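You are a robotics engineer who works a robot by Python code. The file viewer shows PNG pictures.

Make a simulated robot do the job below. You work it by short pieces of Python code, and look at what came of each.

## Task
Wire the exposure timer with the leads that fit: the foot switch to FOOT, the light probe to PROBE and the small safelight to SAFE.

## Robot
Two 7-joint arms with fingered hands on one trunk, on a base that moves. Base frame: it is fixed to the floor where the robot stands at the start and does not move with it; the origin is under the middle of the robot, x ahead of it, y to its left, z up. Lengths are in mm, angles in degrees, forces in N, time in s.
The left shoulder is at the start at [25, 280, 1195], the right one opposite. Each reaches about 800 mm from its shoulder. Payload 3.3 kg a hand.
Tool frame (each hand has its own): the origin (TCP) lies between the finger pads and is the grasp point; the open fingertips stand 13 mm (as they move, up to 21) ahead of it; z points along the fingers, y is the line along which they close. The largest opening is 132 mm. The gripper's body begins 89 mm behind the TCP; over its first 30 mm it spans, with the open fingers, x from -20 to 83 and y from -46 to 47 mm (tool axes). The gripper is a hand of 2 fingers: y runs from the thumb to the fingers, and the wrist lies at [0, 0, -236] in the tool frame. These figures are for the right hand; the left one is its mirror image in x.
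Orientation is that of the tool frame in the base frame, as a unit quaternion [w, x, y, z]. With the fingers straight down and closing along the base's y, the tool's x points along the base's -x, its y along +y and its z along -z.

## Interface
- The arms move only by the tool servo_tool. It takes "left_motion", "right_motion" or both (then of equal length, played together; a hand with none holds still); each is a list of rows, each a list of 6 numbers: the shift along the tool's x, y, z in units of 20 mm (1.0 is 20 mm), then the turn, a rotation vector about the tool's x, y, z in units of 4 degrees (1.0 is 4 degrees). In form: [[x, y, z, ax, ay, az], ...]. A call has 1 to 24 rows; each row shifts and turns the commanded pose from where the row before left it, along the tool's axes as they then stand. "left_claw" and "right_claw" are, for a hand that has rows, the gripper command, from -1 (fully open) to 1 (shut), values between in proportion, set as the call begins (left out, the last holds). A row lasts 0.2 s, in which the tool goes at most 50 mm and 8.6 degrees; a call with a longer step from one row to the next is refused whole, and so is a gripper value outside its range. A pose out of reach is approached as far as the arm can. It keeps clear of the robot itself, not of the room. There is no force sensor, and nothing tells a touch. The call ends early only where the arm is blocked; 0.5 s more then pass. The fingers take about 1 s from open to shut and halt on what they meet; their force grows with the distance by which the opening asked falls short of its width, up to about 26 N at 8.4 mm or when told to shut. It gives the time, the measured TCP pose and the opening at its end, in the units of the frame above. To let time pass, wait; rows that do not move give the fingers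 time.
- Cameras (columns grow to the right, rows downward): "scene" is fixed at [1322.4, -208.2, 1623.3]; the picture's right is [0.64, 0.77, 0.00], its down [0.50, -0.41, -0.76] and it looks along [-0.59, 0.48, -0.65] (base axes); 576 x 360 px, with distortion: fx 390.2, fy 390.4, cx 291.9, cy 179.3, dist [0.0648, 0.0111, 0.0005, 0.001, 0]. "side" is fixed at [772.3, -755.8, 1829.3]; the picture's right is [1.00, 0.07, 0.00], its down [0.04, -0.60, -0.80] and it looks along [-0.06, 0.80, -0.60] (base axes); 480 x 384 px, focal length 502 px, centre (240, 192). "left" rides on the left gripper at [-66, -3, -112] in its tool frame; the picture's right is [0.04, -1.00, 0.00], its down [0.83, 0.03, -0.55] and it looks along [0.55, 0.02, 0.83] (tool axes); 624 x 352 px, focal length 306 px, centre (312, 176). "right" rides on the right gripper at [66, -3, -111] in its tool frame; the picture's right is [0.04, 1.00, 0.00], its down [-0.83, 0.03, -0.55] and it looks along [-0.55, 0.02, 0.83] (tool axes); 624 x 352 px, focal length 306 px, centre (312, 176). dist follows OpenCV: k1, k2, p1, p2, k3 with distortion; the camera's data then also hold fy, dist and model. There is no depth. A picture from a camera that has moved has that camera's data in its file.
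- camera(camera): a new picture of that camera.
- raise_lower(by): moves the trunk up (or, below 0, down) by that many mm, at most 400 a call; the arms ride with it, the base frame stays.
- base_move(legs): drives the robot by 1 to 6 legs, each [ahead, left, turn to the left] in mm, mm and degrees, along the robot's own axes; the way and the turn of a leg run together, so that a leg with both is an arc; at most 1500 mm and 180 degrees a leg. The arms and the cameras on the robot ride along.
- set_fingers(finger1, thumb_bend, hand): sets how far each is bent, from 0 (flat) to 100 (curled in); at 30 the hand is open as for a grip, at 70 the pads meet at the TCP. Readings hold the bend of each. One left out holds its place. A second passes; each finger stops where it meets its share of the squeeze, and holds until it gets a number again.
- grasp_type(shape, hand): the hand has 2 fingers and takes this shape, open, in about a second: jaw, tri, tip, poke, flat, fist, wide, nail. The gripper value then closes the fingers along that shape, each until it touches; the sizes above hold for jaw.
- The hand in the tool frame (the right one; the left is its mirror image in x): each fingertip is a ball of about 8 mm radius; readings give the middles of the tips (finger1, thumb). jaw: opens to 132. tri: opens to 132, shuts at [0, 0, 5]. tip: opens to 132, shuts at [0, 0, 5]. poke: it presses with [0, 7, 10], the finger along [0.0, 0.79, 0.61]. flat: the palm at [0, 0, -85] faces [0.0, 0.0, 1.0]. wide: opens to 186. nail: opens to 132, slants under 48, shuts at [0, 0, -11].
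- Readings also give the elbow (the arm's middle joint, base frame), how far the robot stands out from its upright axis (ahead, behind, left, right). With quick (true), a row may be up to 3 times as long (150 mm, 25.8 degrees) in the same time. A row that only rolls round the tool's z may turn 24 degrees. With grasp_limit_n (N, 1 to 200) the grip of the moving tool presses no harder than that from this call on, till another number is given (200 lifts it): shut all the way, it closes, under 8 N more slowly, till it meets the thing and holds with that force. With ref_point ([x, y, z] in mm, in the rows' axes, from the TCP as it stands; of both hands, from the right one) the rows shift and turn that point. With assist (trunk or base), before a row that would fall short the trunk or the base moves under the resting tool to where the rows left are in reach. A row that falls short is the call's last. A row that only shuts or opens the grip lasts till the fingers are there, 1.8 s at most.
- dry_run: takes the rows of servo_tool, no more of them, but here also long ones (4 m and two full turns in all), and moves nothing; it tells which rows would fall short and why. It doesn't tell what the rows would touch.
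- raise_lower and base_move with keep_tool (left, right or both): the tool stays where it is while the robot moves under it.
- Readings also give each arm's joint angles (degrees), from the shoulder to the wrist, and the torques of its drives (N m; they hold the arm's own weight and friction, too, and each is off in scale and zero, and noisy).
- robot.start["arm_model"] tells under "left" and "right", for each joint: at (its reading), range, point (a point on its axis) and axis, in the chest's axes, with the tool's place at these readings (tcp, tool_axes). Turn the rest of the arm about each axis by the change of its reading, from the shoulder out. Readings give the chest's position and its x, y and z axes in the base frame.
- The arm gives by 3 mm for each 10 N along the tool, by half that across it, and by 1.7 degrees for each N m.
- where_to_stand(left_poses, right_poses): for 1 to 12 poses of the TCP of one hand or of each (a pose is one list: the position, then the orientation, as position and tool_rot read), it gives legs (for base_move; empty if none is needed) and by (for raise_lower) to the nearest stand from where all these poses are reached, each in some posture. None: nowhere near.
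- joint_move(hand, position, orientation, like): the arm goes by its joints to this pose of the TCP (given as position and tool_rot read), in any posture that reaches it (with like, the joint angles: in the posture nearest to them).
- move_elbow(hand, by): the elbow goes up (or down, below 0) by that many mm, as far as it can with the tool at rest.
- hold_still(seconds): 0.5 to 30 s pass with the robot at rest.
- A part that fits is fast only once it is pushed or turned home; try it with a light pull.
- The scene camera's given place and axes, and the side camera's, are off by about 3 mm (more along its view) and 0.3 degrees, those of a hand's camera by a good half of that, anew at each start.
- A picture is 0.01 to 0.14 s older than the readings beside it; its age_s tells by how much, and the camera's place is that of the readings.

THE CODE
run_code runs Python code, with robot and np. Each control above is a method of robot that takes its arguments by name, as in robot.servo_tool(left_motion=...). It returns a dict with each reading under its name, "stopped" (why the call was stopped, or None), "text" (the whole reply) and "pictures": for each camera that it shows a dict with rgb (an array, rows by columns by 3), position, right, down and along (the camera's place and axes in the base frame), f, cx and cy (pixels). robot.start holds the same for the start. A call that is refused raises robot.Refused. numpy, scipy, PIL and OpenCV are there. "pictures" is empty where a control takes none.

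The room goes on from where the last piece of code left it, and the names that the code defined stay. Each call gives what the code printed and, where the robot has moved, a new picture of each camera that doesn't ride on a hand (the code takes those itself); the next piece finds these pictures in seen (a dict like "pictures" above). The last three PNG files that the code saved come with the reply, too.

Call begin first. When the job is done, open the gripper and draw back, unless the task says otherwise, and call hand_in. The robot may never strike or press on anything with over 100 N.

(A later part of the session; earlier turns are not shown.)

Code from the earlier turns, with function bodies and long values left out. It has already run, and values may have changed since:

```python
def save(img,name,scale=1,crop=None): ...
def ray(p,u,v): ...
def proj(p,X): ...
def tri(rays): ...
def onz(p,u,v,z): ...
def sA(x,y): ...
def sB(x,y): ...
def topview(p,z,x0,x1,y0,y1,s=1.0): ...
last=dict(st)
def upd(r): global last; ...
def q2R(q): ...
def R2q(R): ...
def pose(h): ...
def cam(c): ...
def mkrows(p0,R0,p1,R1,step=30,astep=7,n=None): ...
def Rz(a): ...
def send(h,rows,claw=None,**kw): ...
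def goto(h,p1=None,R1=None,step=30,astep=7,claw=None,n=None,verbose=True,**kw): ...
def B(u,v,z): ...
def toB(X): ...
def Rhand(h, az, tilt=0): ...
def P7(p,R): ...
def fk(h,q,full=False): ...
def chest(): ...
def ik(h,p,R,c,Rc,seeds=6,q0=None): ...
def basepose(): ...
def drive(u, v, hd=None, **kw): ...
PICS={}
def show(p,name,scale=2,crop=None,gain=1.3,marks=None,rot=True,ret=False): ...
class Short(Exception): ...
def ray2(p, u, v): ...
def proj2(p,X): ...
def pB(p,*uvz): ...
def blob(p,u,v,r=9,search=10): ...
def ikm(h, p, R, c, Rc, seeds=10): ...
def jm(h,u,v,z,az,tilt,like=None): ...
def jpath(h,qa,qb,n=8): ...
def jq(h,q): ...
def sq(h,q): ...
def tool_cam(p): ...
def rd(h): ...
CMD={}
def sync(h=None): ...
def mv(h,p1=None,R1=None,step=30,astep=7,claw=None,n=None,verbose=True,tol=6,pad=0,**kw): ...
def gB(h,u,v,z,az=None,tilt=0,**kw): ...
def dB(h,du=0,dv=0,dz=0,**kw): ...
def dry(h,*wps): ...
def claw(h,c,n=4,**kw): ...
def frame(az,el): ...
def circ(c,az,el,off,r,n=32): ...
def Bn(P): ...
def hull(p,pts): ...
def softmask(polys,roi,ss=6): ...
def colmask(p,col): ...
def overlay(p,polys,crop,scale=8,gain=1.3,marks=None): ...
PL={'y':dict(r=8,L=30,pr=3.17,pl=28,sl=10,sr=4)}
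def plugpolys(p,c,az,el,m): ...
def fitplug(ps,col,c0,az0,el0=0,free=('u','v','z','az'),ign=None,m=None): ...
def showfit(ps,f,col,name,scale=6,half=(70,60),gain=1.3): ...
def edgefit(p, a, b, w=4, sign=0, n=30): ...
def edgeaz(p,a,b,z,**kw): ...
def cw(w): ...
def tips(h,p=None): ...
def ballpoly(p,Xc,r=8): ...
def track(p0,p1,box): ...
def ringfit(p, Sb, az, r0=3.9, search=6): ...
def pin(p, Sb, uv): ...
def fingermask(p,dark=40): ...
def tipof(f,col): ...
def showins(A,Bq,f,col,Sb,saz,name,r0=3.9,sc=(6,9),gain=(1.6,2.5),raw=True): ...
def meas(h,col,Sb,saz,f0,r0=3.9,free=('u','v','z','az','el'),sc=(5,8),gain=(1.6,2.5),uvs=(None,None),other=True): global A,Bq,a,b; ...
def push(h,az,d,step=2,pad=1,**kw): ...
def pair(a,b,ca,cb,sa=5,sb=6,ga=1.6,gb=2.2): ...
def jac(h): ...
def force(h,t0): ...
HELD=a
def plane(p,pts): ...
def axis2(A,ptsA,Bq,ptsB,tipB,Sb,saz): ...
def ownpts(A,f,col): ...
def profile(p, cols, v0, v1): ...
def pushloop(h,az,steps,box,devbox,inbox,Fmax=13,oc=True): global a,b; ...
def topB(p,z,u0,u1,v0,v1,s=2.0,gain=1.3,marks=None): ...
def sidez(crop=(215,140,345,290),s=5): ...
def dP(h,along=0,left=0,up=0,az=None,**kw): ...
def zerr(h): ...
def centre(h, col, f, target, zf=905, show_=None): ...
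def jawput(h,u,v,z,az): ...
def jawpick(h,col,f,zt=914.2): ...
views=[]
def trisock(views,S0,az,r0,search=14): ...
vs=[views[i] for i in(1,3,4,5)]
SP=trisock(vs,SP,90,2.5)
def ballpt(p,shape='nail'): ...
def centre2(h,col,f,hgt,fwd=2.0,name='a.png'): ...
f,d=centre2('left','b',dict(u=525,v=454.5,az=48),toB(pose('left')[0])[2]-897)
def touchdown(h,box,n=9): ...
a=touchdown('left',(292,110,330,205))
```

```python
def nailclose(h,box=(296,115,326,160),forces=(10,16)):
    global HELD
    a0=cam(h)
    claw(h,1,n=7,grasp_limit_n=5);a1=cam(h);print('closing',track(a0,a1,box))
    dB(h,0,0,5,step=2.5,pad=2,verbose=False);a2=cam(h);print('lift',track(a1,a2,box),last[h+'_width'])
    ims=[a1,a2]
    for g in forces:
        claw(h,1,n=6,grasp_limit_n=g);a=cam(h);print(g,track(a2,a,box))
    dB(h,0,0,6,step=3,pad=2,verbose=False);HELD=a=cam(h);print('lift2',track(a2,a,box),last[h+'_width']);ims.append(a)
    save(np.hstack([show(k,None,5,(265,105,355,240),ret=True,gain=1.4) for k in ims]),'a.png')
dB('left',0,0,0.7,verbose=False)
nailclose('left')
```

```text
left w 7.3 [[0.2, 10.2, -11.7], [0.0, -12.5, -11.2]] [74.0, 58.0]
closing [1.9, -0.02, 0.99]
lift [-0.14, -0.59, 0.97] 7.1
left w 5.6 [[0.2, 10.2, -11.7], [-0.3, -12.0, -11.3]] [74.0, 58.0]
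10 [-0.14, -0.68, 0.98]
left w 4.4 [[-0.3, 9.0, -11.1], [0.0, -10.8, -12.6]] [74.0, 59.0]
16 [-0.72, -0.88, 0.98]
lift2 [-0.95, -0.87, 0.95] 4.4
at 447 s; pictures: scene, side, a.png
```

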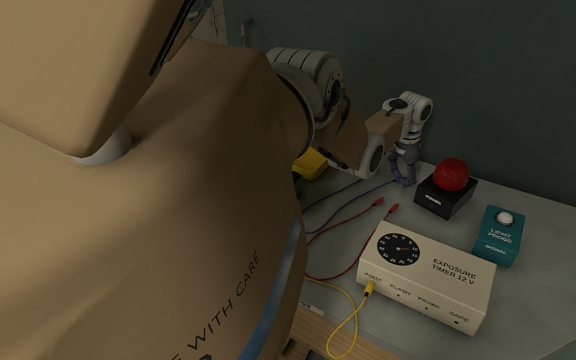

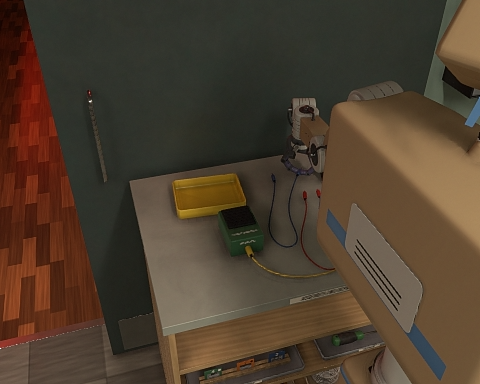

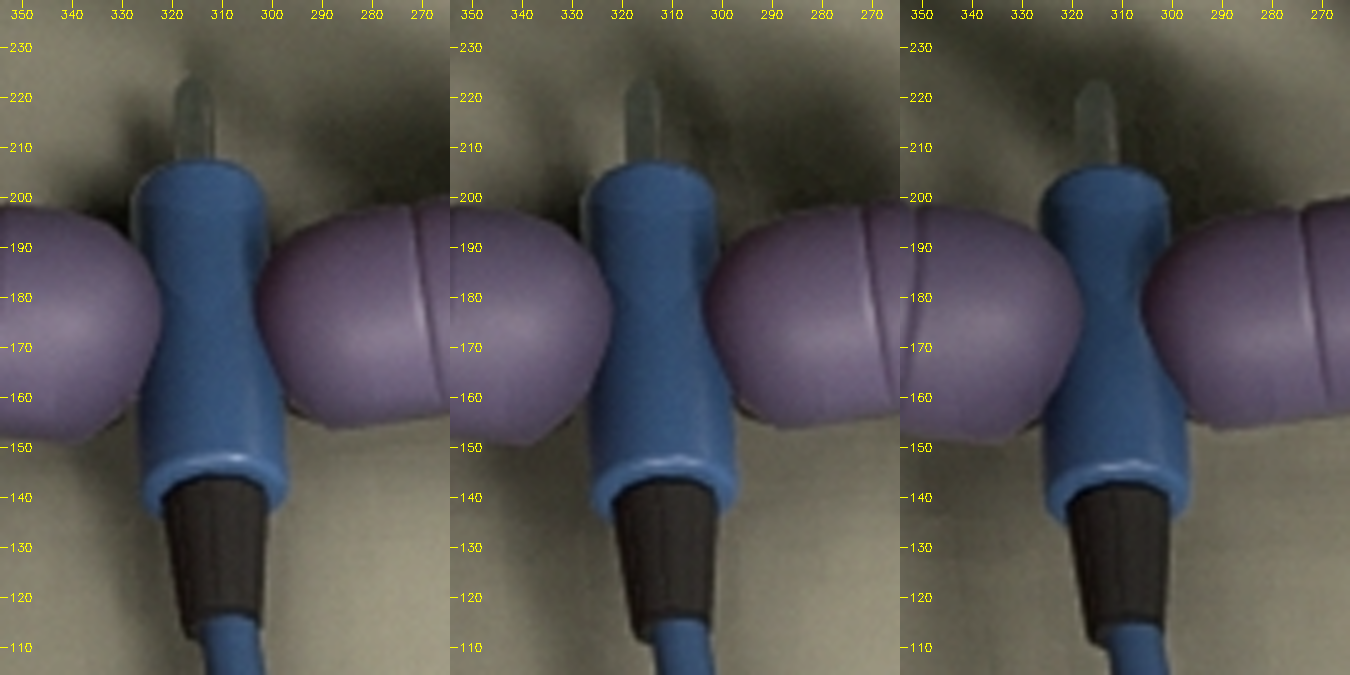

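```python
gB('left',520,440,950,50,6,step=10)
gB('left',525,390,1020,50,25,step=15)
gB('left',600,320,1020,50,28,step=15)
gB('left',680,295,985,55,18,step=15,pad=1)
a=cam('left');print(track(HELD,a,(296,115,326,160)))
save(np.hstack([show(a,None,1.2,gain=1.3,ret=True),np.pad(show(cam('scene'),None,2.4,(290,130,540,305),gain=1.8,rot=False,ret=True),((0,2),(0,0),(0,0)))]),'a.png')
```

```text
left cmd [520. 440. 950.] err [-0.1  0.4 -1.4] ang [-0.1 -0.2 -0.1] w 4.0 [   8.   30.   86.   72.  -14.  -99. -114.]
left cmd [ 525.  390. 1020.] err [ 2.7  1.7 -1.9] ang [-0.2  0.2 -0. ] w 3.9 [  23.   14.  102.  111.  -16. -106. -132.]
left cmd [ 600.  320. 1020.] err [ 1.5  0.3 -1.1] ang [-0.1 -0.3 -0.2] w 3.9 [  24.   -4.   92.  125.  -18. -101. -121.]
left cmd [680. 295. 985.] err [ 0.3 -0.5 -1.1] ang [-0.1  0.1 -0.2] w 3.9 [  10.    3.   62.  111.  -23. -102.  -77.]
[0.17, 0.18, 0.94]
at 454 s; pictures: scene, side, a.png
```

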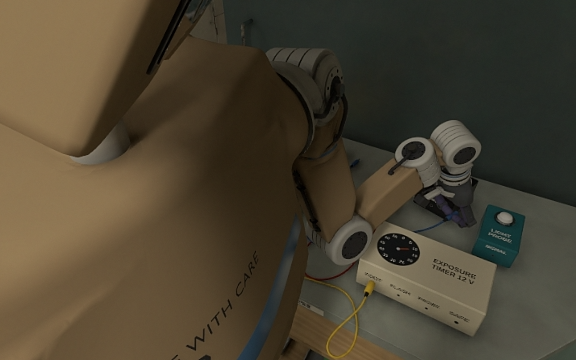

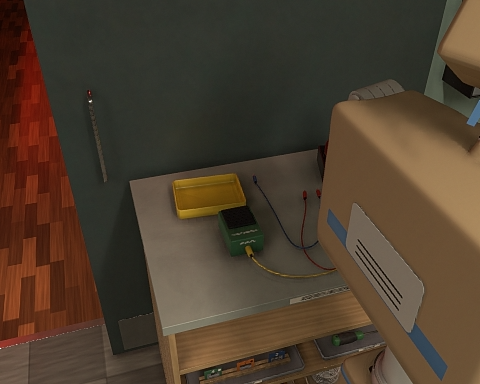

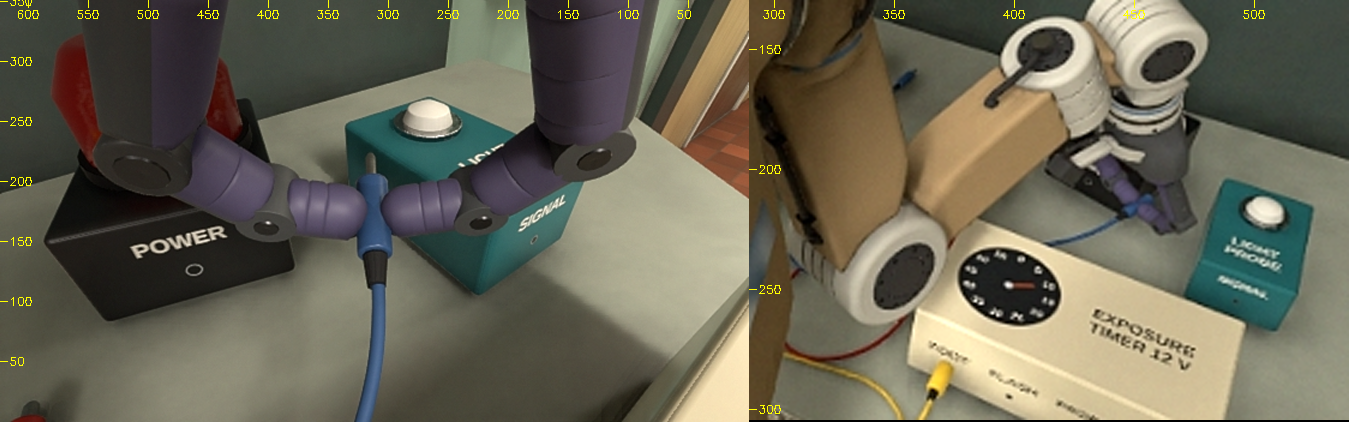

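```python
gB('left',700,275,950,60,8,step=12)
gB('left',715,258,925,68,3,step=10)
gB('left',768,252,920,70,3,step=10)
gB('left',780,250,920,89,3,step=5,astep=3,pad=2)
a=cam('left');print(track(HELD,a,(296,180,326,225)))
show(a,'a.png',5,(220,140,400,290),gain=1.8)
```

```text
left cmd [700. 275. 950.] err [ 0.5 -0.7 -1.2] ang [-0.4 -0.1 -0.2] w 3.9 [  12.    8.   54.   99.  -20. -105.  -66.]
left cmd [715. 258. 925.] err [ 1.7 -0.3  0.7] ang [ 0.1 -0.1 -0.4] w 3.9 [  12.   10.   48.   91.  -16. -103.  -57.]
left cmd [768. 252. 920.] err [ 2.  -0.4  0.2] ang [-0.1 -0.  -0. ] w 4.1 [  18.   14.   39.   79.  -13. -100.  -49.]
left cmd [780. 250. 920.] err [ 1.3  0.2 -0.9] ang [-0.2  0.2 -0.3] w 4.1 [ 20.  16.  34.  76.  -4. -99. -35.]
[16.41, -19.69, 0.51]
at 461 s; pictures: scene, side, a.png
```

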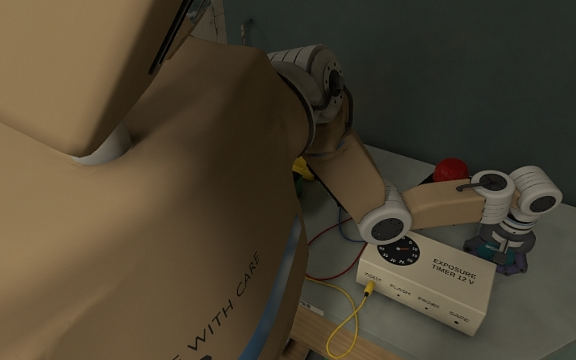

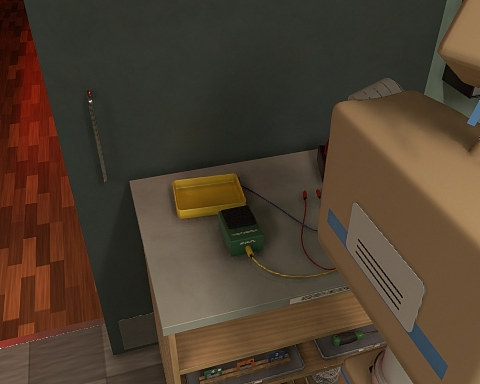

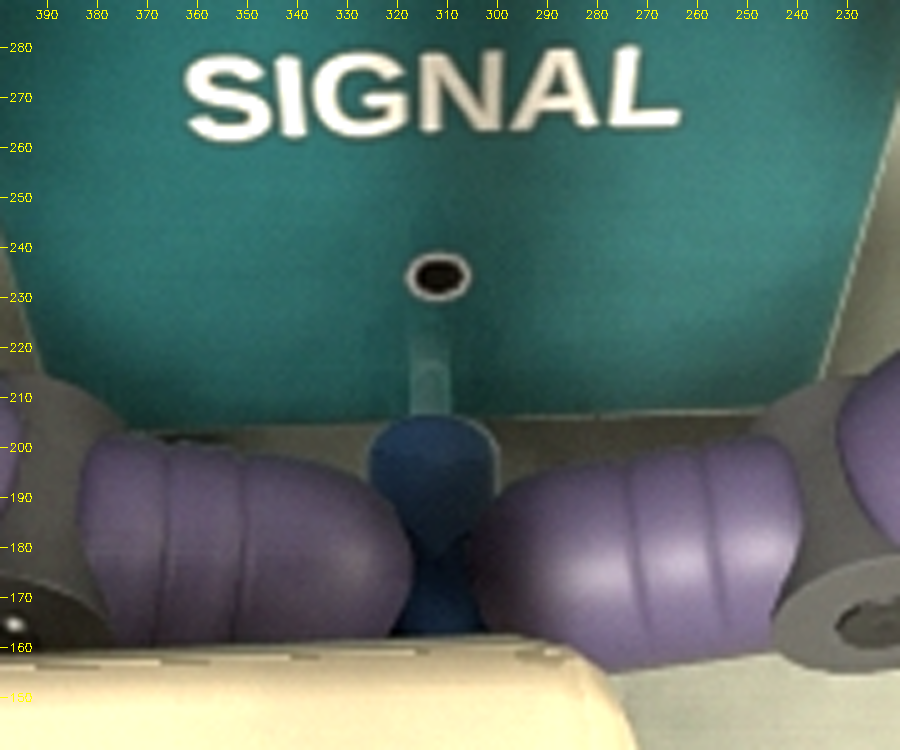

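```python
SP=np.array([782,287,927.])
dB('left',1.1,0,-1.1,pad=1)
push('left',89,2,verbose=False)
a=cam('left');a0=a;tq0=np.array(last['left_joint torques'])
txt=(275,258,350,283)
def creep(h,az,steps,txt,inbox,Fmax=4,crop=(285,190,340,250),r0=2.2):
    global a
    ims=[];D=frame(az,0)[0];box=np.array(txt,float)
    for d in steps:
        ap=a;push(h,az,d,step=1,verbose=False,tol=14);a=cam(h);F=force(h,tq0)
        t=track(ap,a,np.round(box).astype(int));box+=[t[0],t[1]]*2;ph=track(a0,a,inbox)
        print(toB(CMD[h][0]),toB(pose(h)[0]),'face step',t,'in hand',ph,'F',F,'w',last[h+'_width'])
        ims.append(show(a,None,5,crop,gain=2,ret=True))
        if F@D>Fmax: break
    save(np.hstack(ims[-5:]),'a.png');return box
bx=creep('left',89,[2,1.5,1.5,1,1],txt,(298,185,328,208))
```

```text
left cmd [781.1 250.  918.9] err [ 0.7 -0.6 -0.1] ang [-0.2  0.2 -0.3] w 4.1 [ 20.  16.  34.  76.  -4. -99. -34.]
[781.2 254.  918.9] [783.9 253.4 919.6] face step [0.66, -5.07, 0.98] in hand [0.29, -0.2, 0.84] F [ 1.2  1.3 -1.1] w 4.0
[781.2 255.5 918.9] [782.5 256.2 918.2] face step [-0.33, 0.32, 0.96] in hand [0.32, -0.28, 0.81] F [-0.2 -0.1  0.3] w 4.0
[781.2 257.  918.9] [782.5 256.6 917.6] face step [-1.0, -2.51, 0.96] in hand [0.19, -0.56, 0.63] F [ 0.5  0.8 -0.2] w 4.0
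[781.2 258.  918.9] [783.1 258.3 918.4] face step [-0.69, -2.52, 0.95] in hand [0.05, -1.07, 0.59] F [ 1.   1.3 -0.5] w 4.0
[781.3 259.  918.9] [783.  259.4 917.6] face step [0.39, -1.02, 0.98] in hand [0.01, -1.36, 0.55] F [1.1 0.8 0.2] w 4.0
at 467 s; pictures: scene, side, a.png
```

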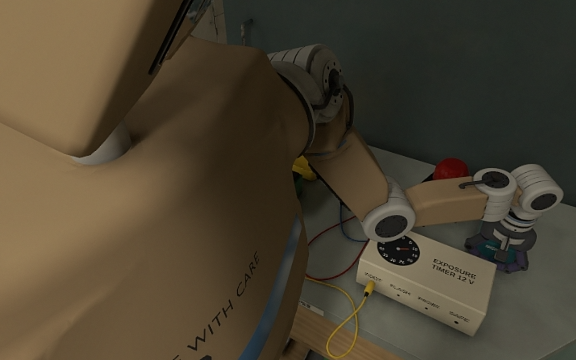

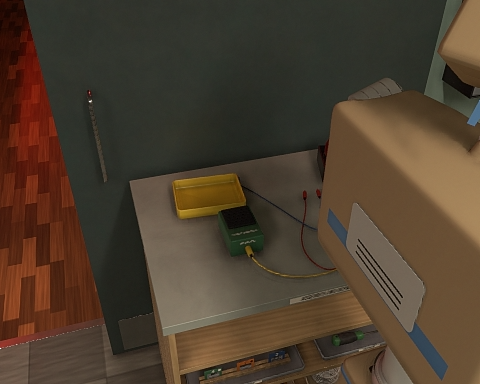

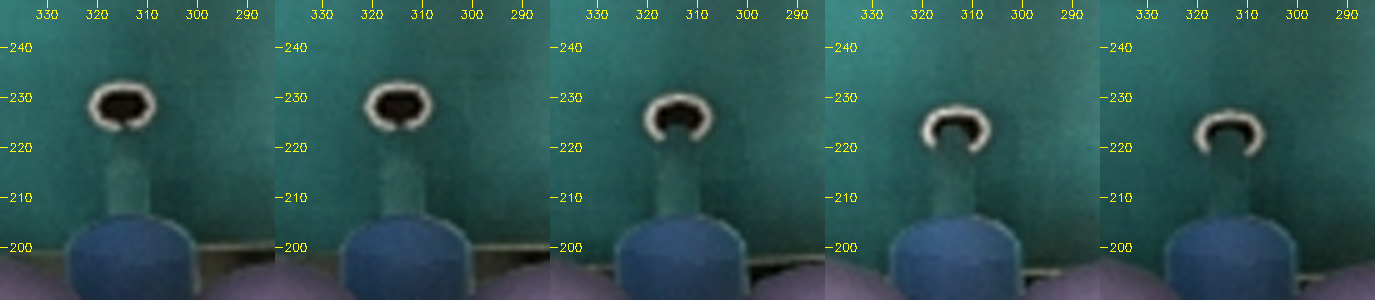

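```python
bx=creep('left',89,[1,1,1,1,1],bx,(300,128,326,160),Fmax=5)
```

```text
[781.3 260.  918.9] [782.2 259.6 918.8] face step [0.45, -1.0, 0.97] in hand [25.0, -12.78, 0.82] F [ 0.7  1.8 -0.5] w 4.0
[781.3 261.  918.9] [781.7 261.2 918.5] face step [-0.44, -2.15, 0.96] in hand [25.0, -12.69, 0.81] F [ 0.7  2.2 -1. ] w 4.0
[781.3 262.  918.9] [781.9 261.4 918.6] face step [0.38, -0.66, 0.96] in hand [25.0, -12.95, 0.81] F [0.3 2.8 0. ] w 4.0
[781.3 263.  918.9] [783.2 261.  918.6] face step [-0.07, -0.91, 1.0] in hand [25.0, -12.91, 0.82] F [0.5 1.4 0.2] w 4.0
[781.3 264.  918.9] [783.1 261.6 918.6] face step [-0.47, -0.93, 0.97] in hand [25.0, -12.44, 0.82] F [ 0.8  3.3 -0.5] w 4.0
at 469 s; pictures: scene, side, a.png
```

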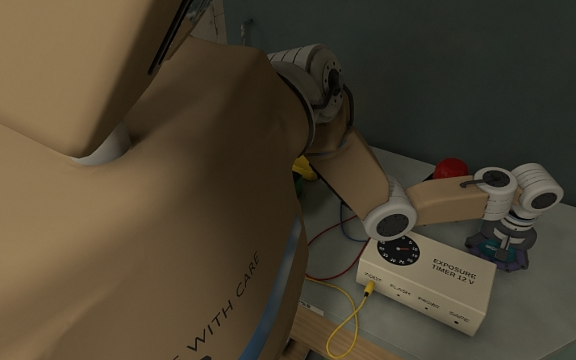

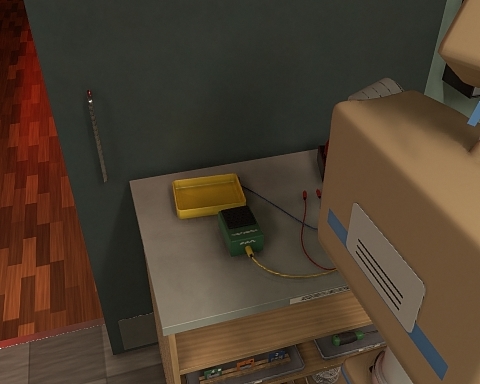

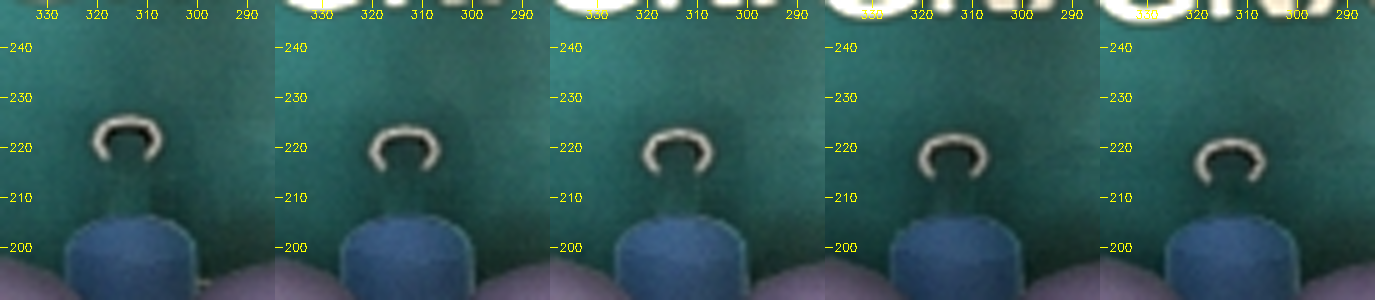

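```python
a0=a;sc0=cam('scene')
def creep2(h,az,steps,txt,inbox,ref,Fmax=10,crop=(280,125,345,270)):
    global a
    ims=[];D=frame(az,0)[0];box=np.array(txt,float)
    for d in steps:
        ap=a;push(h,az,d,step=1,verbose=False,tol=14);a=cam(h);F=force(h,tq0)
        t=track(ap,a,np.round(box).astype(int));box+=[t[0],t[1]]*2;ph=track(a0,a,inbox);tb=track(ap,a,ref) if ref else None
        print(toB(CMD[h][0]),toB(pose(h)[0]),'face step',t,'in hand',ph,'F',F,'w',last[h+'_width'],'ref',tb)
        ims.append(show(a,None,4,crop,gain=2,ret=True))
        if F@D>Fmax or abs(ph[1])>4: break
    save(np.hstack(ims[-5:]),'a.png');return box
bx=creep2('left',89,[1.5,1.5,1.5,1.5,1.5,1.5],bx,(300,125,326,160),None,Fmax=8)
save(np.hstack([show(k,None,6,(465,225,545,290),gain=2,rot=False,ret=True) for k in(sc0,cam('scene'))]),'b.png')
```

```text
[781.4 265.5 918.9] [782.3 262.7 918.6] face step [0.46, -2.22, 0.96] in hand [-0.14, -0.19, 0.99] F [ 0.3  4.4 -0.2] w 3.8 ref None
[781.4 267.  918.9] [782.8 265.6 919.4] face step [0.0, -4.27, 0.98] in hand [-0.17, -0.18, 0.97] F [0.7 3.1 0.2] w 3.8 ref None
[781.4 268.5 918.9] [782.8 265.  918.6] face step [0.5, -0.89, 0.96] in hand [-0.33, -0.8, 0.96] F [ 0.5  4.8 -1.4] w 3.8 ref None
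[781.4 270.  918.9] [784.1 266.7 918.2] face step [0.18, -1.96, 0.99] in hand [-0.35, -0.92, 0.96] F [0.9 6.4 0.2] w 3.8 ref None
[781.5 271.5 918.9] [784.2 266.9 918. ] face step [0.06, -0.05, 1.0] in hand [-0.37, -1.18, 0.95] F [ 0.9  7.9 -0.8] w 3.8 ref None
[781.5 273.  918.9] [782.7 268.4 919.3] face step [-0.79, -2.46, 0.96] in hand [-0.33, -1.67, 0.93] F [-0.1  9.4  0.8] w 3.8 ref None
at 474 s; pictures: scene, side, a.png, b.png
```

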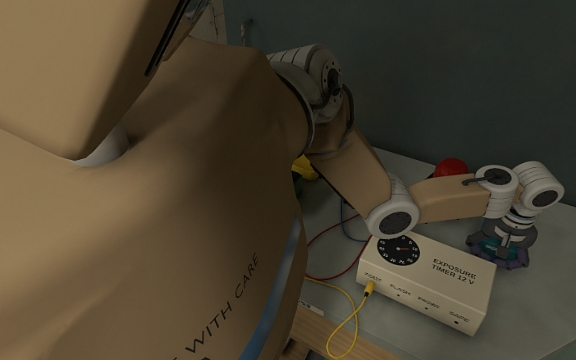

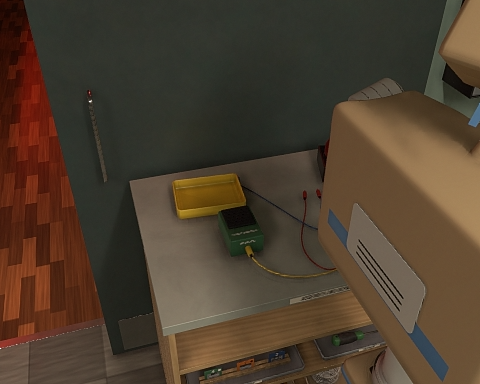

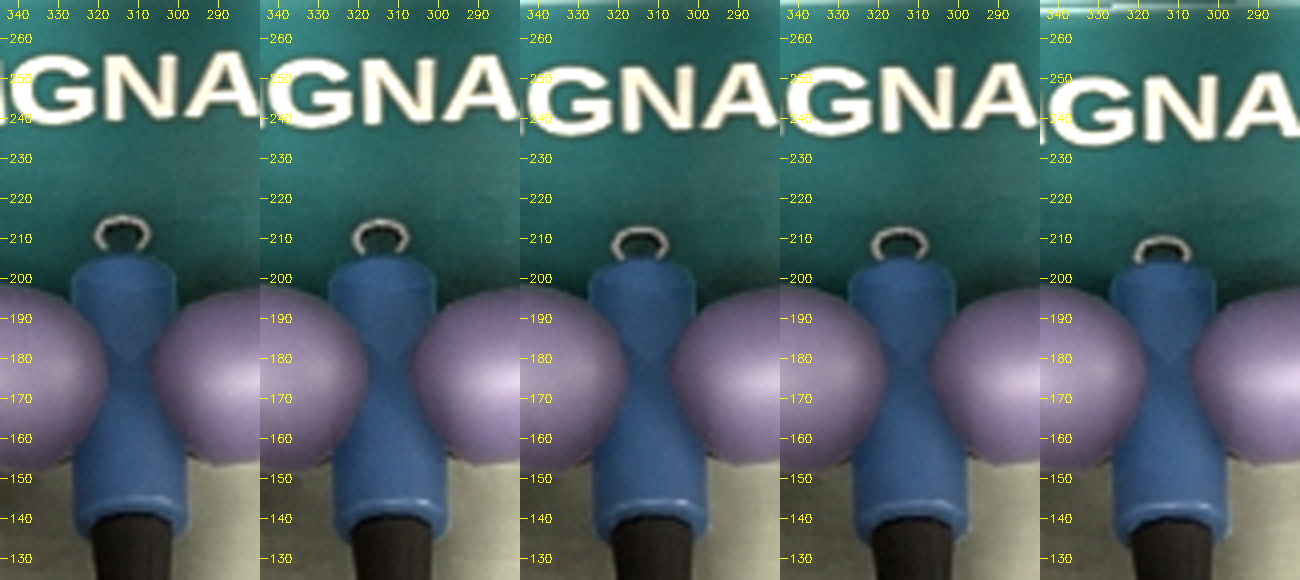

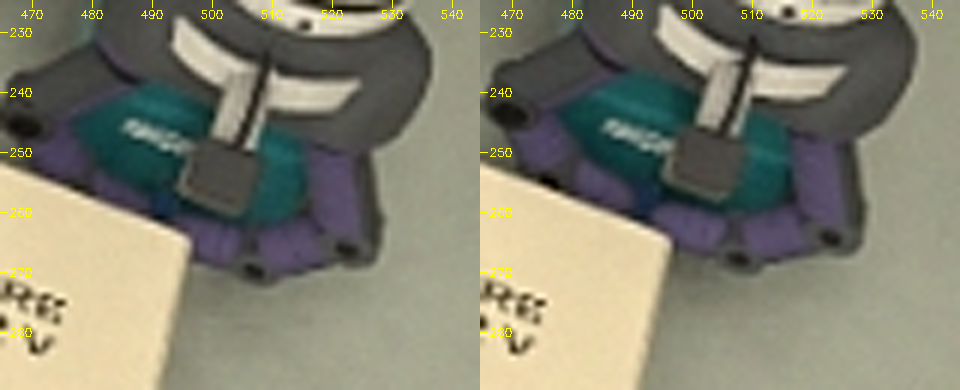

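```python
bx=creep2('left',89,[1.5,1.5,1.5,1.5,1.5,1.5],bx,(300,125,326,160),None,Fmax=12.5)
s1=cam('scene');print(track(sc0,s1,(483,241,496,252)))
save(np.hstack([show(k,None,6,(465,225,545,290),gain=2,rot=False,ret=True) for k in(sc0,s1)]),'b.png')
```

```text
[781.5 274.5 918.9] [782.6 270.6 919.5] face step [0.07, -4.69, 0.97] in hand [-0.45, -1.72, 0.9] F [ 1.5 10.3 -1.4] w 3.8 ref None
[781.6 276.  918.9] [783.1 272.6 918.4] face step [-0.43, -3.71, 0.96] in hand [-0.2, -1.31, 0.89] F [ 0.8  8.8 -1.2] w 3.8 ref None
[781.6 277.5 918.9] [784.6 272.9 920.1] face step [-0.08, -1.77, 0.99] in hand [-0.35, -1.33, 0.87] F [ 0.9  9.  -1.6] w 3.8 ref None
[781.6 279.  918.9] [784.6 273.3 920.4] face step [-0.16, -1.02, 1.0] in hand [-0.45, -1.87, 0.86] F [-0.7 11.2 -0.1] w 3.8 ref None
[781.6 280.5 918.9] [784.  273.6 919.9] face step [0.05, -0.42, 0.97] in hand [-0.78, -2.55, 0.86] F [ 0.  14.2 -1.2] w 3.8 ref None
[0.14, -0.03, 0.96]
at 477 s; pictures: scene, side, a.png, b.png
```

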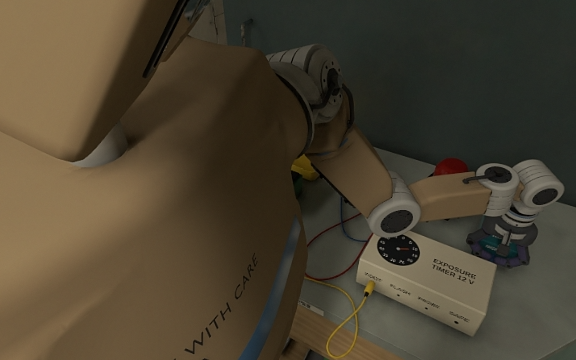

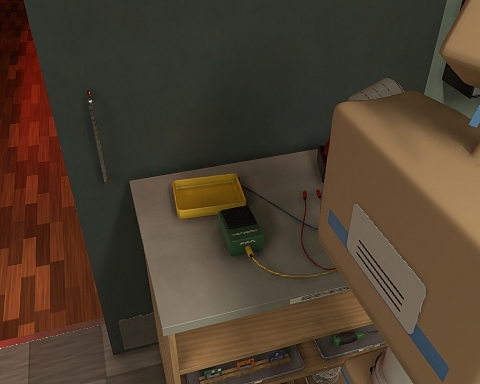

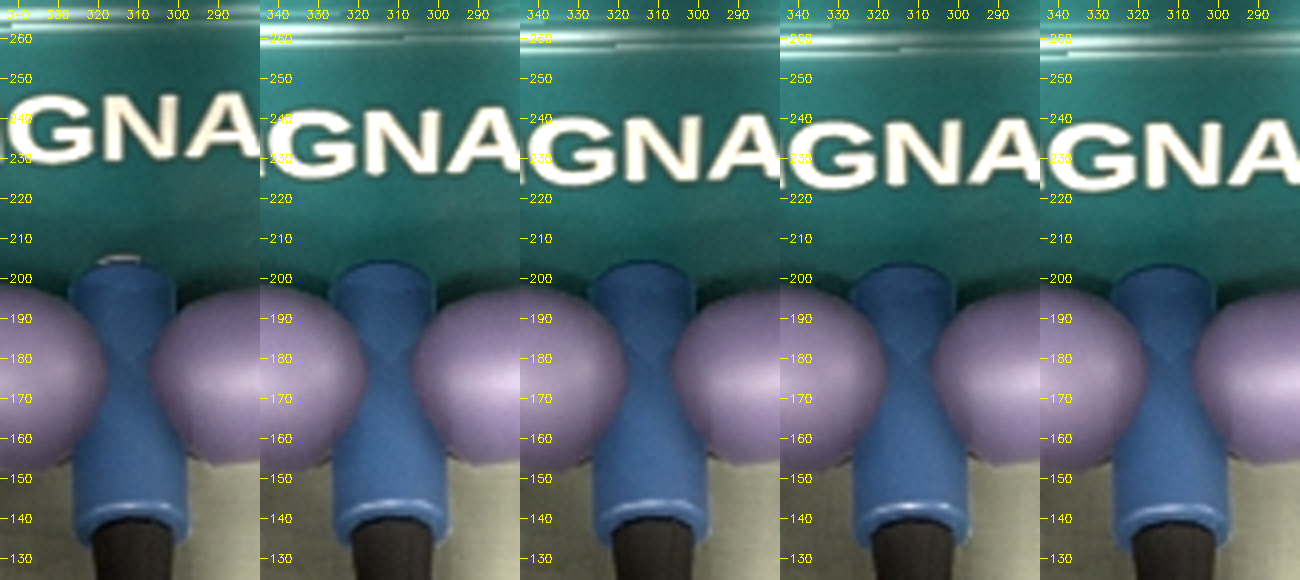

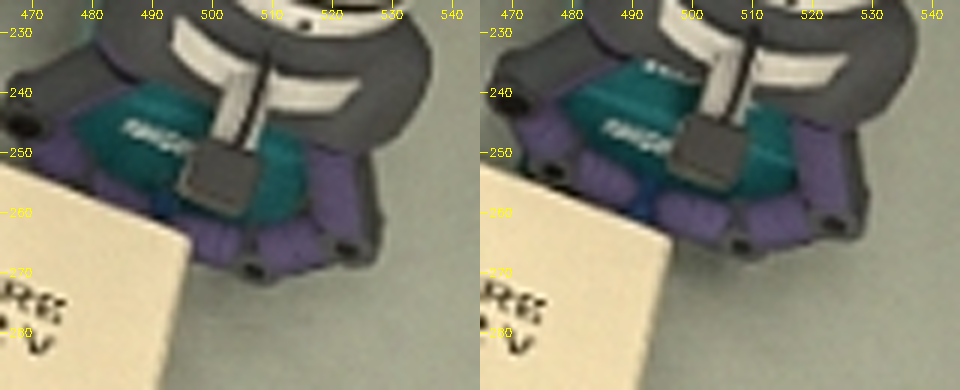

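```python
push('left',89,-6,verbose=False);print(force('left',tq0))
claw('left',cw(26))
dB('left',0,-6,50,step=10)
a=cam('left');show(a,'b.png',4,(220,60,400,220),gain=1.6)
claw('left',cw(45))
dry('left',(775,320,985,89,-14))
gB('left',775,270,985,89,3)
gB('left',760,300,985,130,3,pad=2)
a=cam('left');print(toB(a['position']),pB(a,783,280,927));show(a,'a.png',2,gain=1.5)
```

```text
[ 2.   4.7 -1.5]
left w 25.6 [[-0.2, 20.8, -11.0], [1.0, -22.1, -11.2]] [67.0, 51.0]
left cmd [781.5 268.5 968.9] err [ 1.9 -0.9  0.2] ang [-0.1 -0.2 -0.1] w 25.2 [  23.   18.   35.   80.   -5. -107.  -36.]
left w 42.7 [[0.2, 29.8, -10.6], [0.5, -30.9, -11.3]] [60.0, 42.0]
2 every row is in reach
left fingertips at the last pose, as now bent (base frame): [[1184.0, 538.0, 996.0], [1126.0, 517.0, 996.0]]
left cmd [775. 270. 985.] err [ 0.9 -1.1  0.1] ang [-0.1 -0.4 -0. ] w 42.7 [  23.   18.   36.   84.   -6. -110.  -37.]
left cmd [760. 300. 985.] err [ 1.6 -0.5  0.6] ang [-0.2 -0.2 -0. ] w 42.7 [  23.   24.   33.   78.   10. -110.   -9.]
[ 804.1  242.7 1093.1] [299.9  52.3]
at 485 s; pictures: scene, side, b.png, a.png
```

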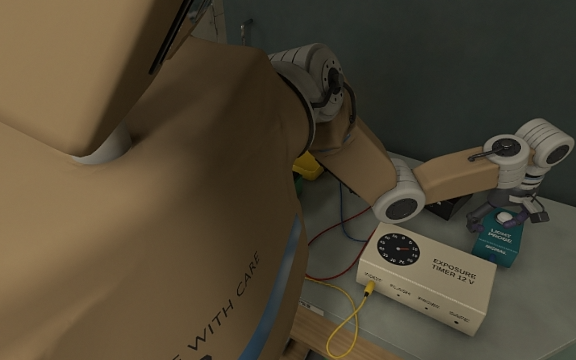

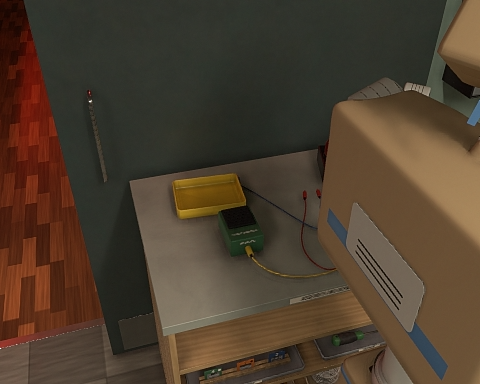

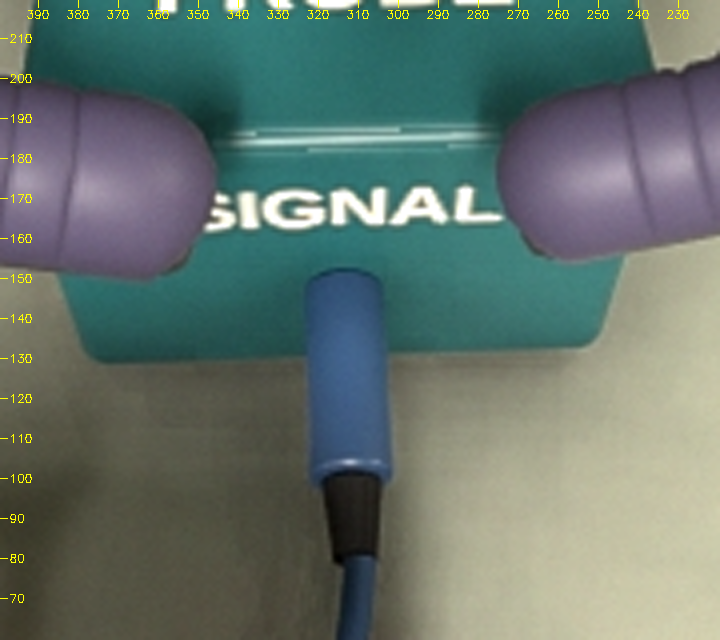

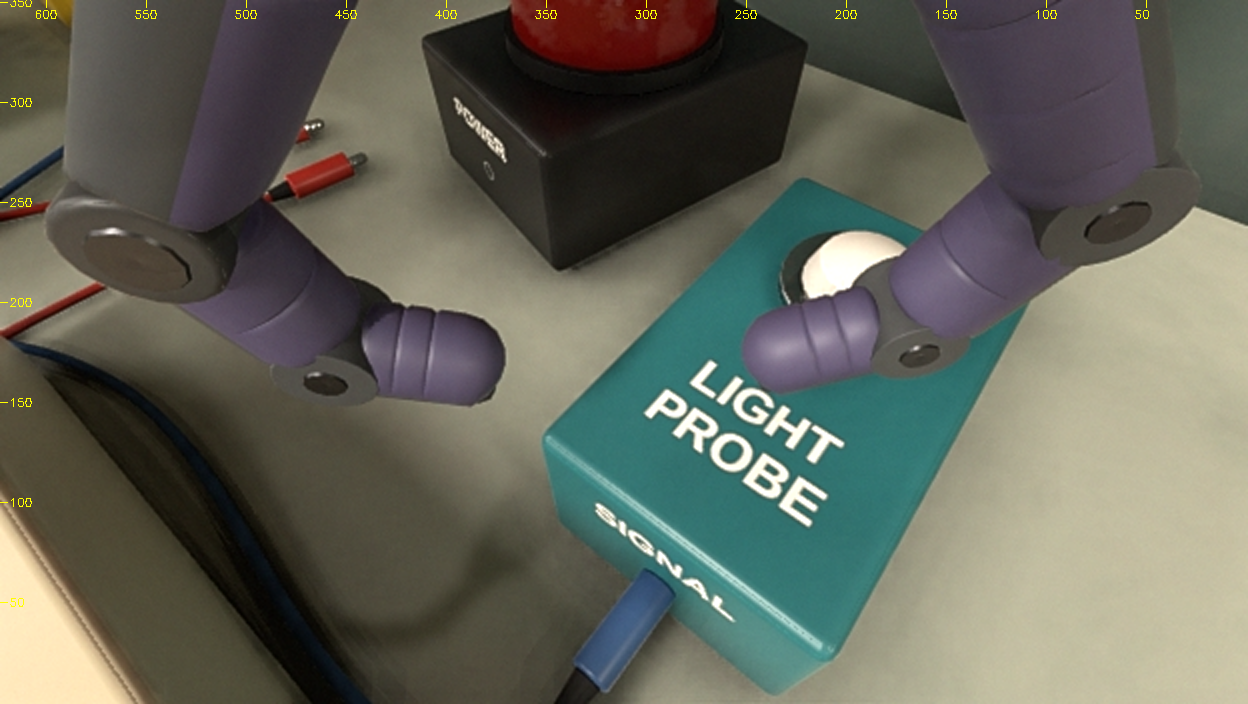

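```python
gB('left',785,293,992,170,3,pad=2)
a=cam('left');print(toB(a['position']));uv=pB(a,783,280,927)
show(a,'a.png',2,gain=1.5)
show(a,'b.png',8,(uv[0]-50,uv[1]-25,uv[0]+60,uv[1]+25),gain=1.6)
```

```text
left cmd [785. 293. 992.] err [ 1.3 -2.4  0.4] ang [-0.1 -0.3 -0. ] w 42.7 [  29.   27.   23.   70.   25. -111.   22.]
[ 853.9  275.8 1100. ]
at 487 s; pictures: scene, side, a.png, b.png
```

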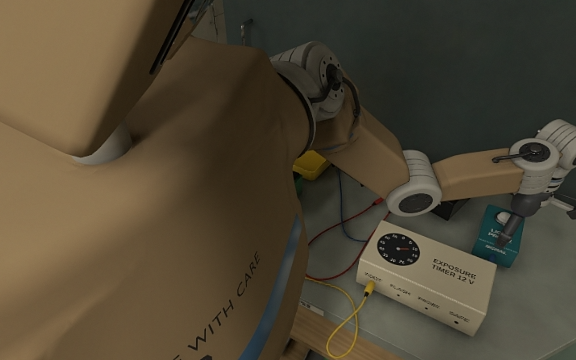

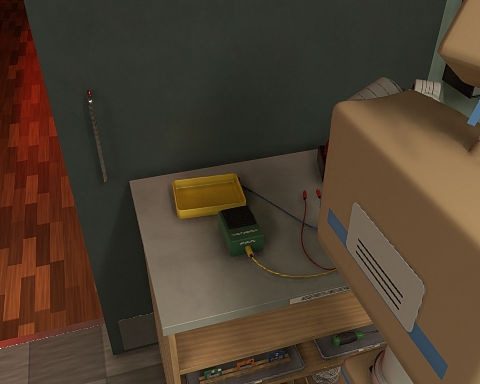

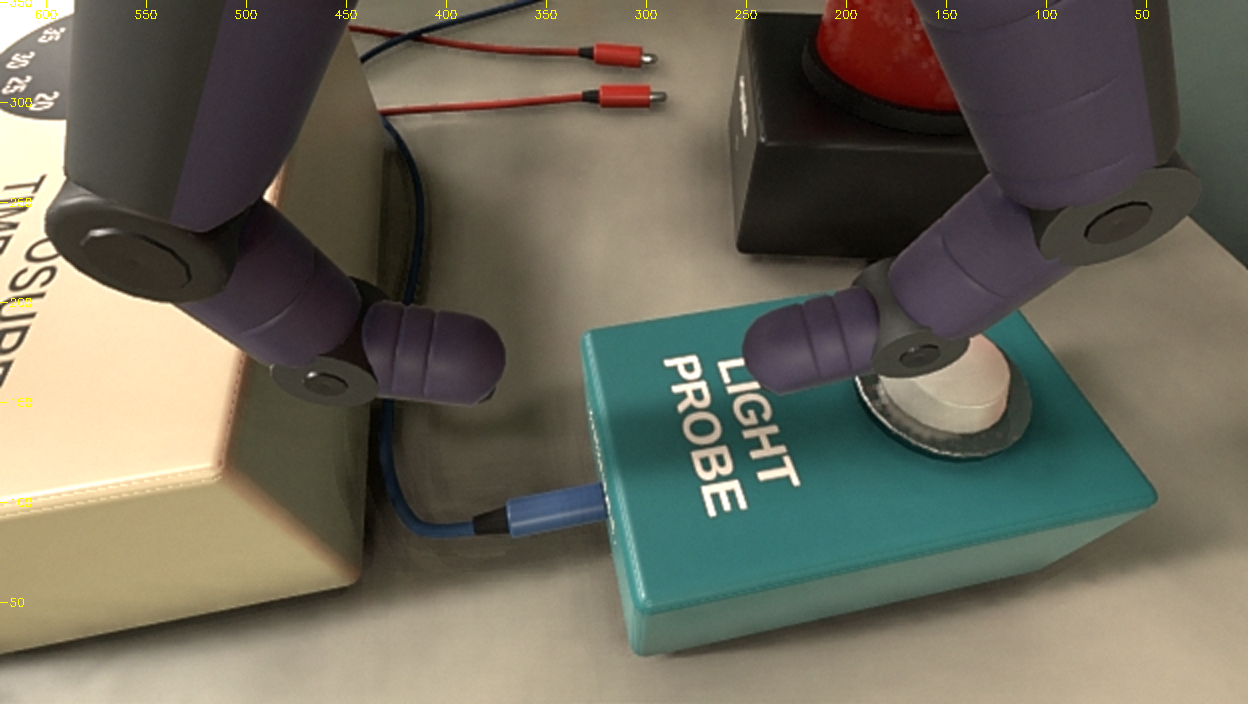

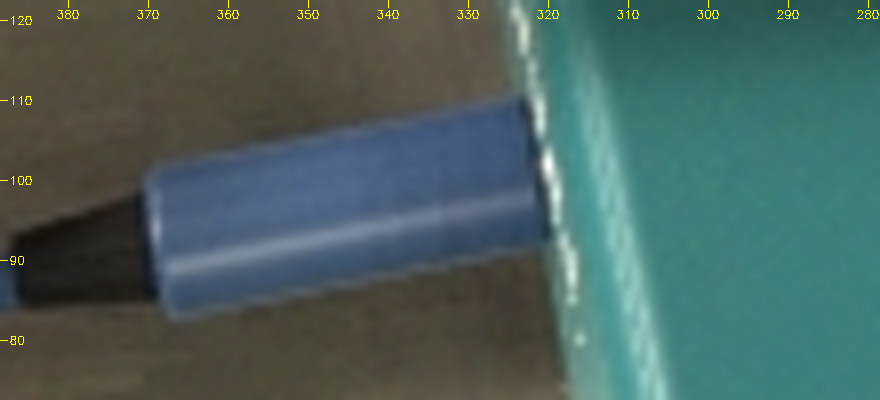

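```python
gB('left',720,270,1000,110,16)
gB('left',560,270,1000,100,22)
gB('left',420,340,985,115,20,pad=2)
a=cam('left');PICS['n1']=a
show(a,'a.png',1.6,gain=1.4)
save(topB(a,904,250,560,260,540,3),'b.png')
```

```text
left cmd [ 720.  270. 1000.] err [15.1  4.1 -3.2] ang [-2.  -2.6 12.9] w 42.7 [  13.   24.   23.   94.    7. -115.   -3.]
time: 488.8
left_position: [1134.3, 468.4, 996.8]
left_tool_rot: [-0.104, 0.304, 0.946, 0.047]
left_width: 42.7
left_shape: nail
left_bend: [60.0, 42.0]
left_fingertips: [[0.2, 29.8, -10.6], [0.5, -30.9, -11.3]]
left_joint angles: [12.6, 23.9, 23.2, 94.4, 7.2, -115.4, -3.1]
left_joint torques: [8.67, 6.43, 0.75, 5.05, 0.03, -0.06, -0.1]
left_elbow: [1001.3, 241.2, 1139.0]
left hand out of reach, approached as far as the arm can: row 8 (row 8: joint 6 at its end (1 is at the shoulder); short by 8.0 mm and 7.0 degrees)
right_position: [1420.7, -209.3, 1107.1]
right_tool_rot: [0.124, -0.277, 0.952, 0.037]
right_width: 131.0
right_shape: jaw
right_bend: [30.0, 31.0]
right_fingertips: [[-0.1, 74.
Traceback (most recent call last):
  File "code104", line 2, in <module>
    gB('left',720,270,1000,110,16)
    ~~^^^^^^^^^^^^^^^^^^^^^^^^^^^^
  File "code25", line 16, in gB
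    def gB(h,u,v,z,az=None,tilt=0,**kw): return mv(h,B(u,v,z),None if az is None else Rhand(h,az,tilt),**kw)
                                                ~~^^^^^^^^^^^^^^^^^^^^^^^^^^^^^^^^^^^^^^^^^^^^^^^^^^^^^^^^^^
  File "code25", line 14, in mv
    print(r['text'][:700]);sync(h);raise Short()
                                   ^^^^^^^^^^^^^
Short
at 489 s; pictures: scene, side
```

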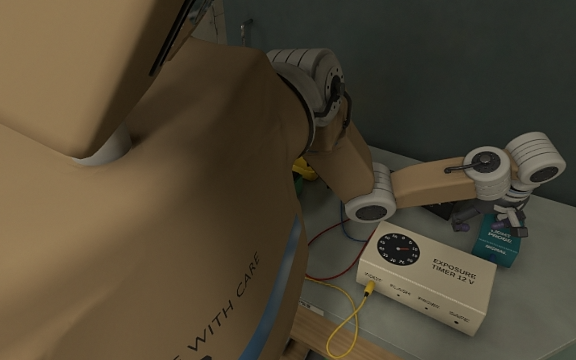

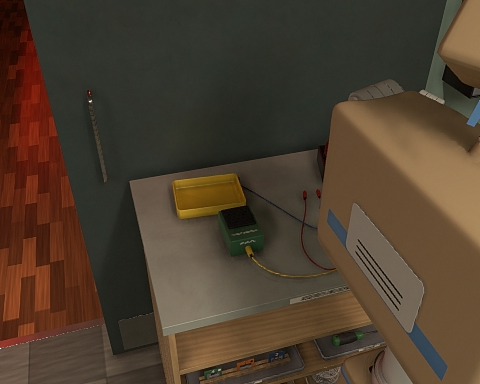

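```python
gB('left',740,278,995,70,22)
gB('left',560,290,990,80,22)
gB('left',400,380,975,110,18,pad=2)
a=cam('left');PICS['n1']=a
show(a,'a.png',1.6,gain=1.4)
save(topB(a,904,250,560,280,560,3),'b.png')
```

```text
left cmd [740. 278. 995.] err [-1.2 -0.3  0.4] ang [0.2 0.2 0.2] w 42.7 [   4.   16.   32.  108.   -9. -102.  -44.]
left cmd [560. 290. 990.] err [-2.2 -1.4  0.3] ang [0.2 0.2 0.2] w 42.7 [  -9.   -3.   61.  128.   -2. -100.  -68.]
left cmd [400. 380. 975.] err [-0.3 -0.4 -1.7] ang [-0.2  0.1 -0.1] w 42.7 [  -8.    9.   87.  107.    8. -100.  -74.]
at 495 s; pictures: scene, side, a.png, b.png
```

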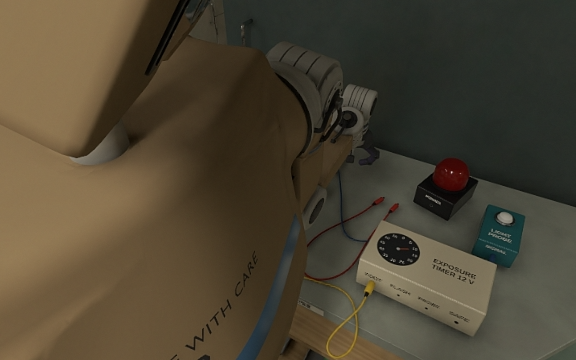

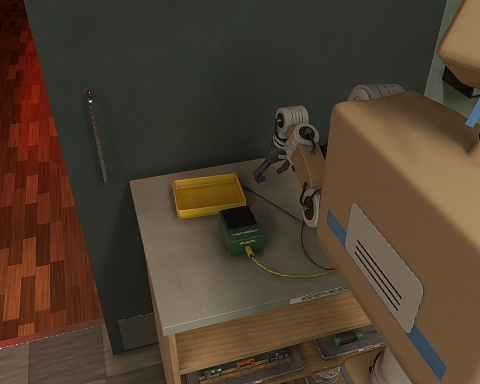

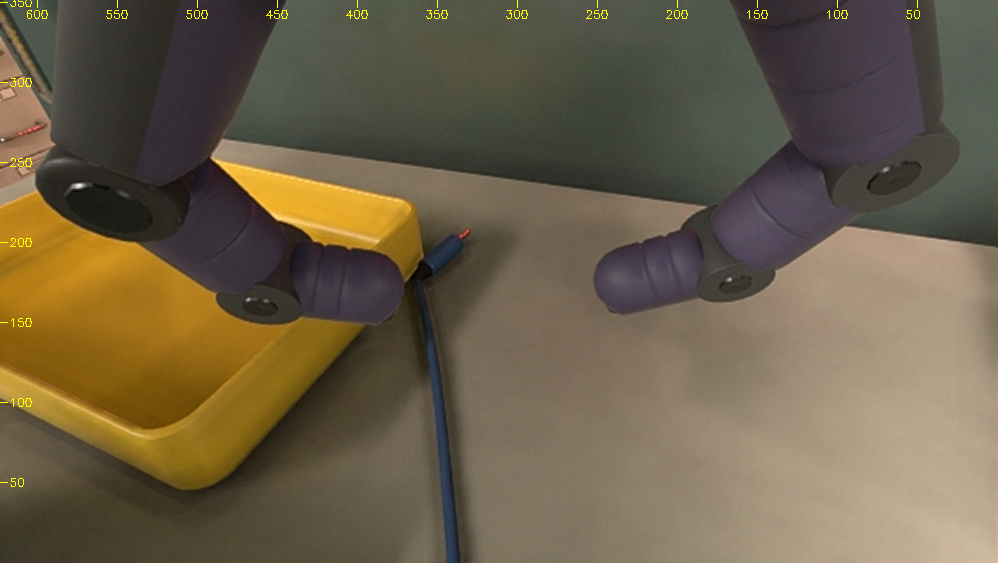

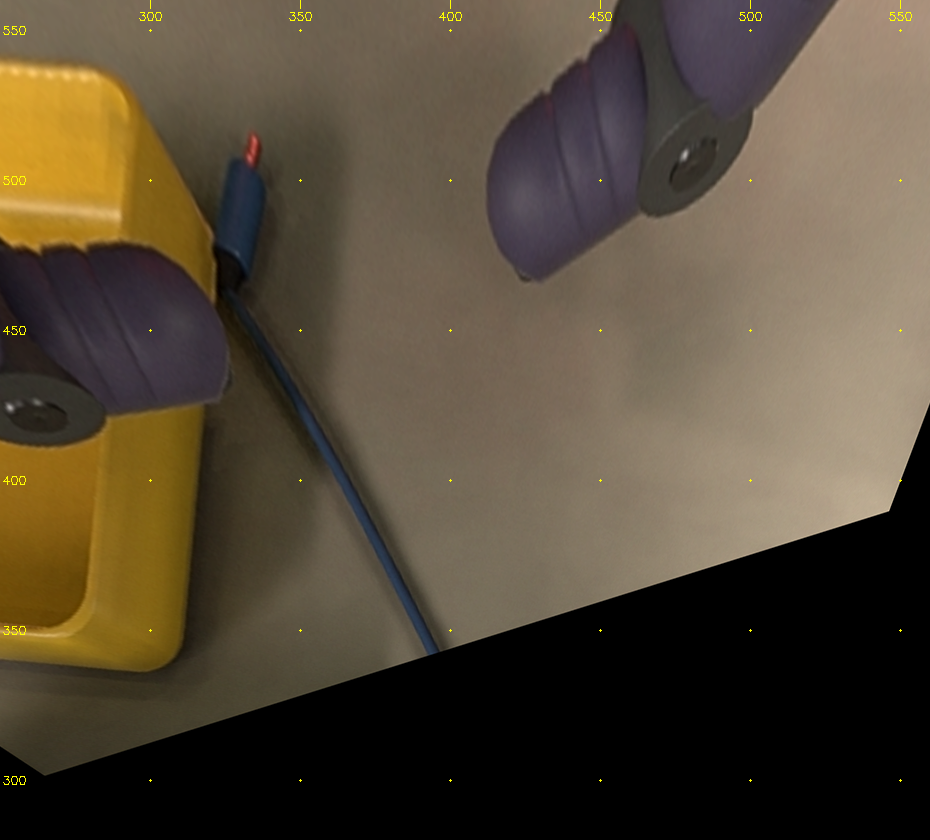

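```python
upd(robot.raise_lower(by=-45));upd(robot.hold_still(seconds=0.5));sync()
claw('left',cw(26))
gB('left',378,376,935,114,3)
gB('left',378,376,912,114,3,step=8,pad=2)
a=cam('left');show(a,'a.png',2,gain=1.5)
```

```text
left w 23.7 [[0.0, 20.9, -10.7], [-0.6, -20.6, -10.7]] [68.0, 51.0]
left cmd [378. 376. 935.] err [ 0.6 -1.2 -1. ] ang [0.1 0.1 0. ] w 23.7 [  -4.   20.   98.   95.    2. -112.  -76.]
left cmd [378. 376. 912.] err [ 0.7 -0.8 -0.7] ang [0.1 0.1 0. ] w 23.7 [  -4.   19.   98.   92.    2. -108.  -76.]
at 500 s; pictures: scene, side, a.png
```

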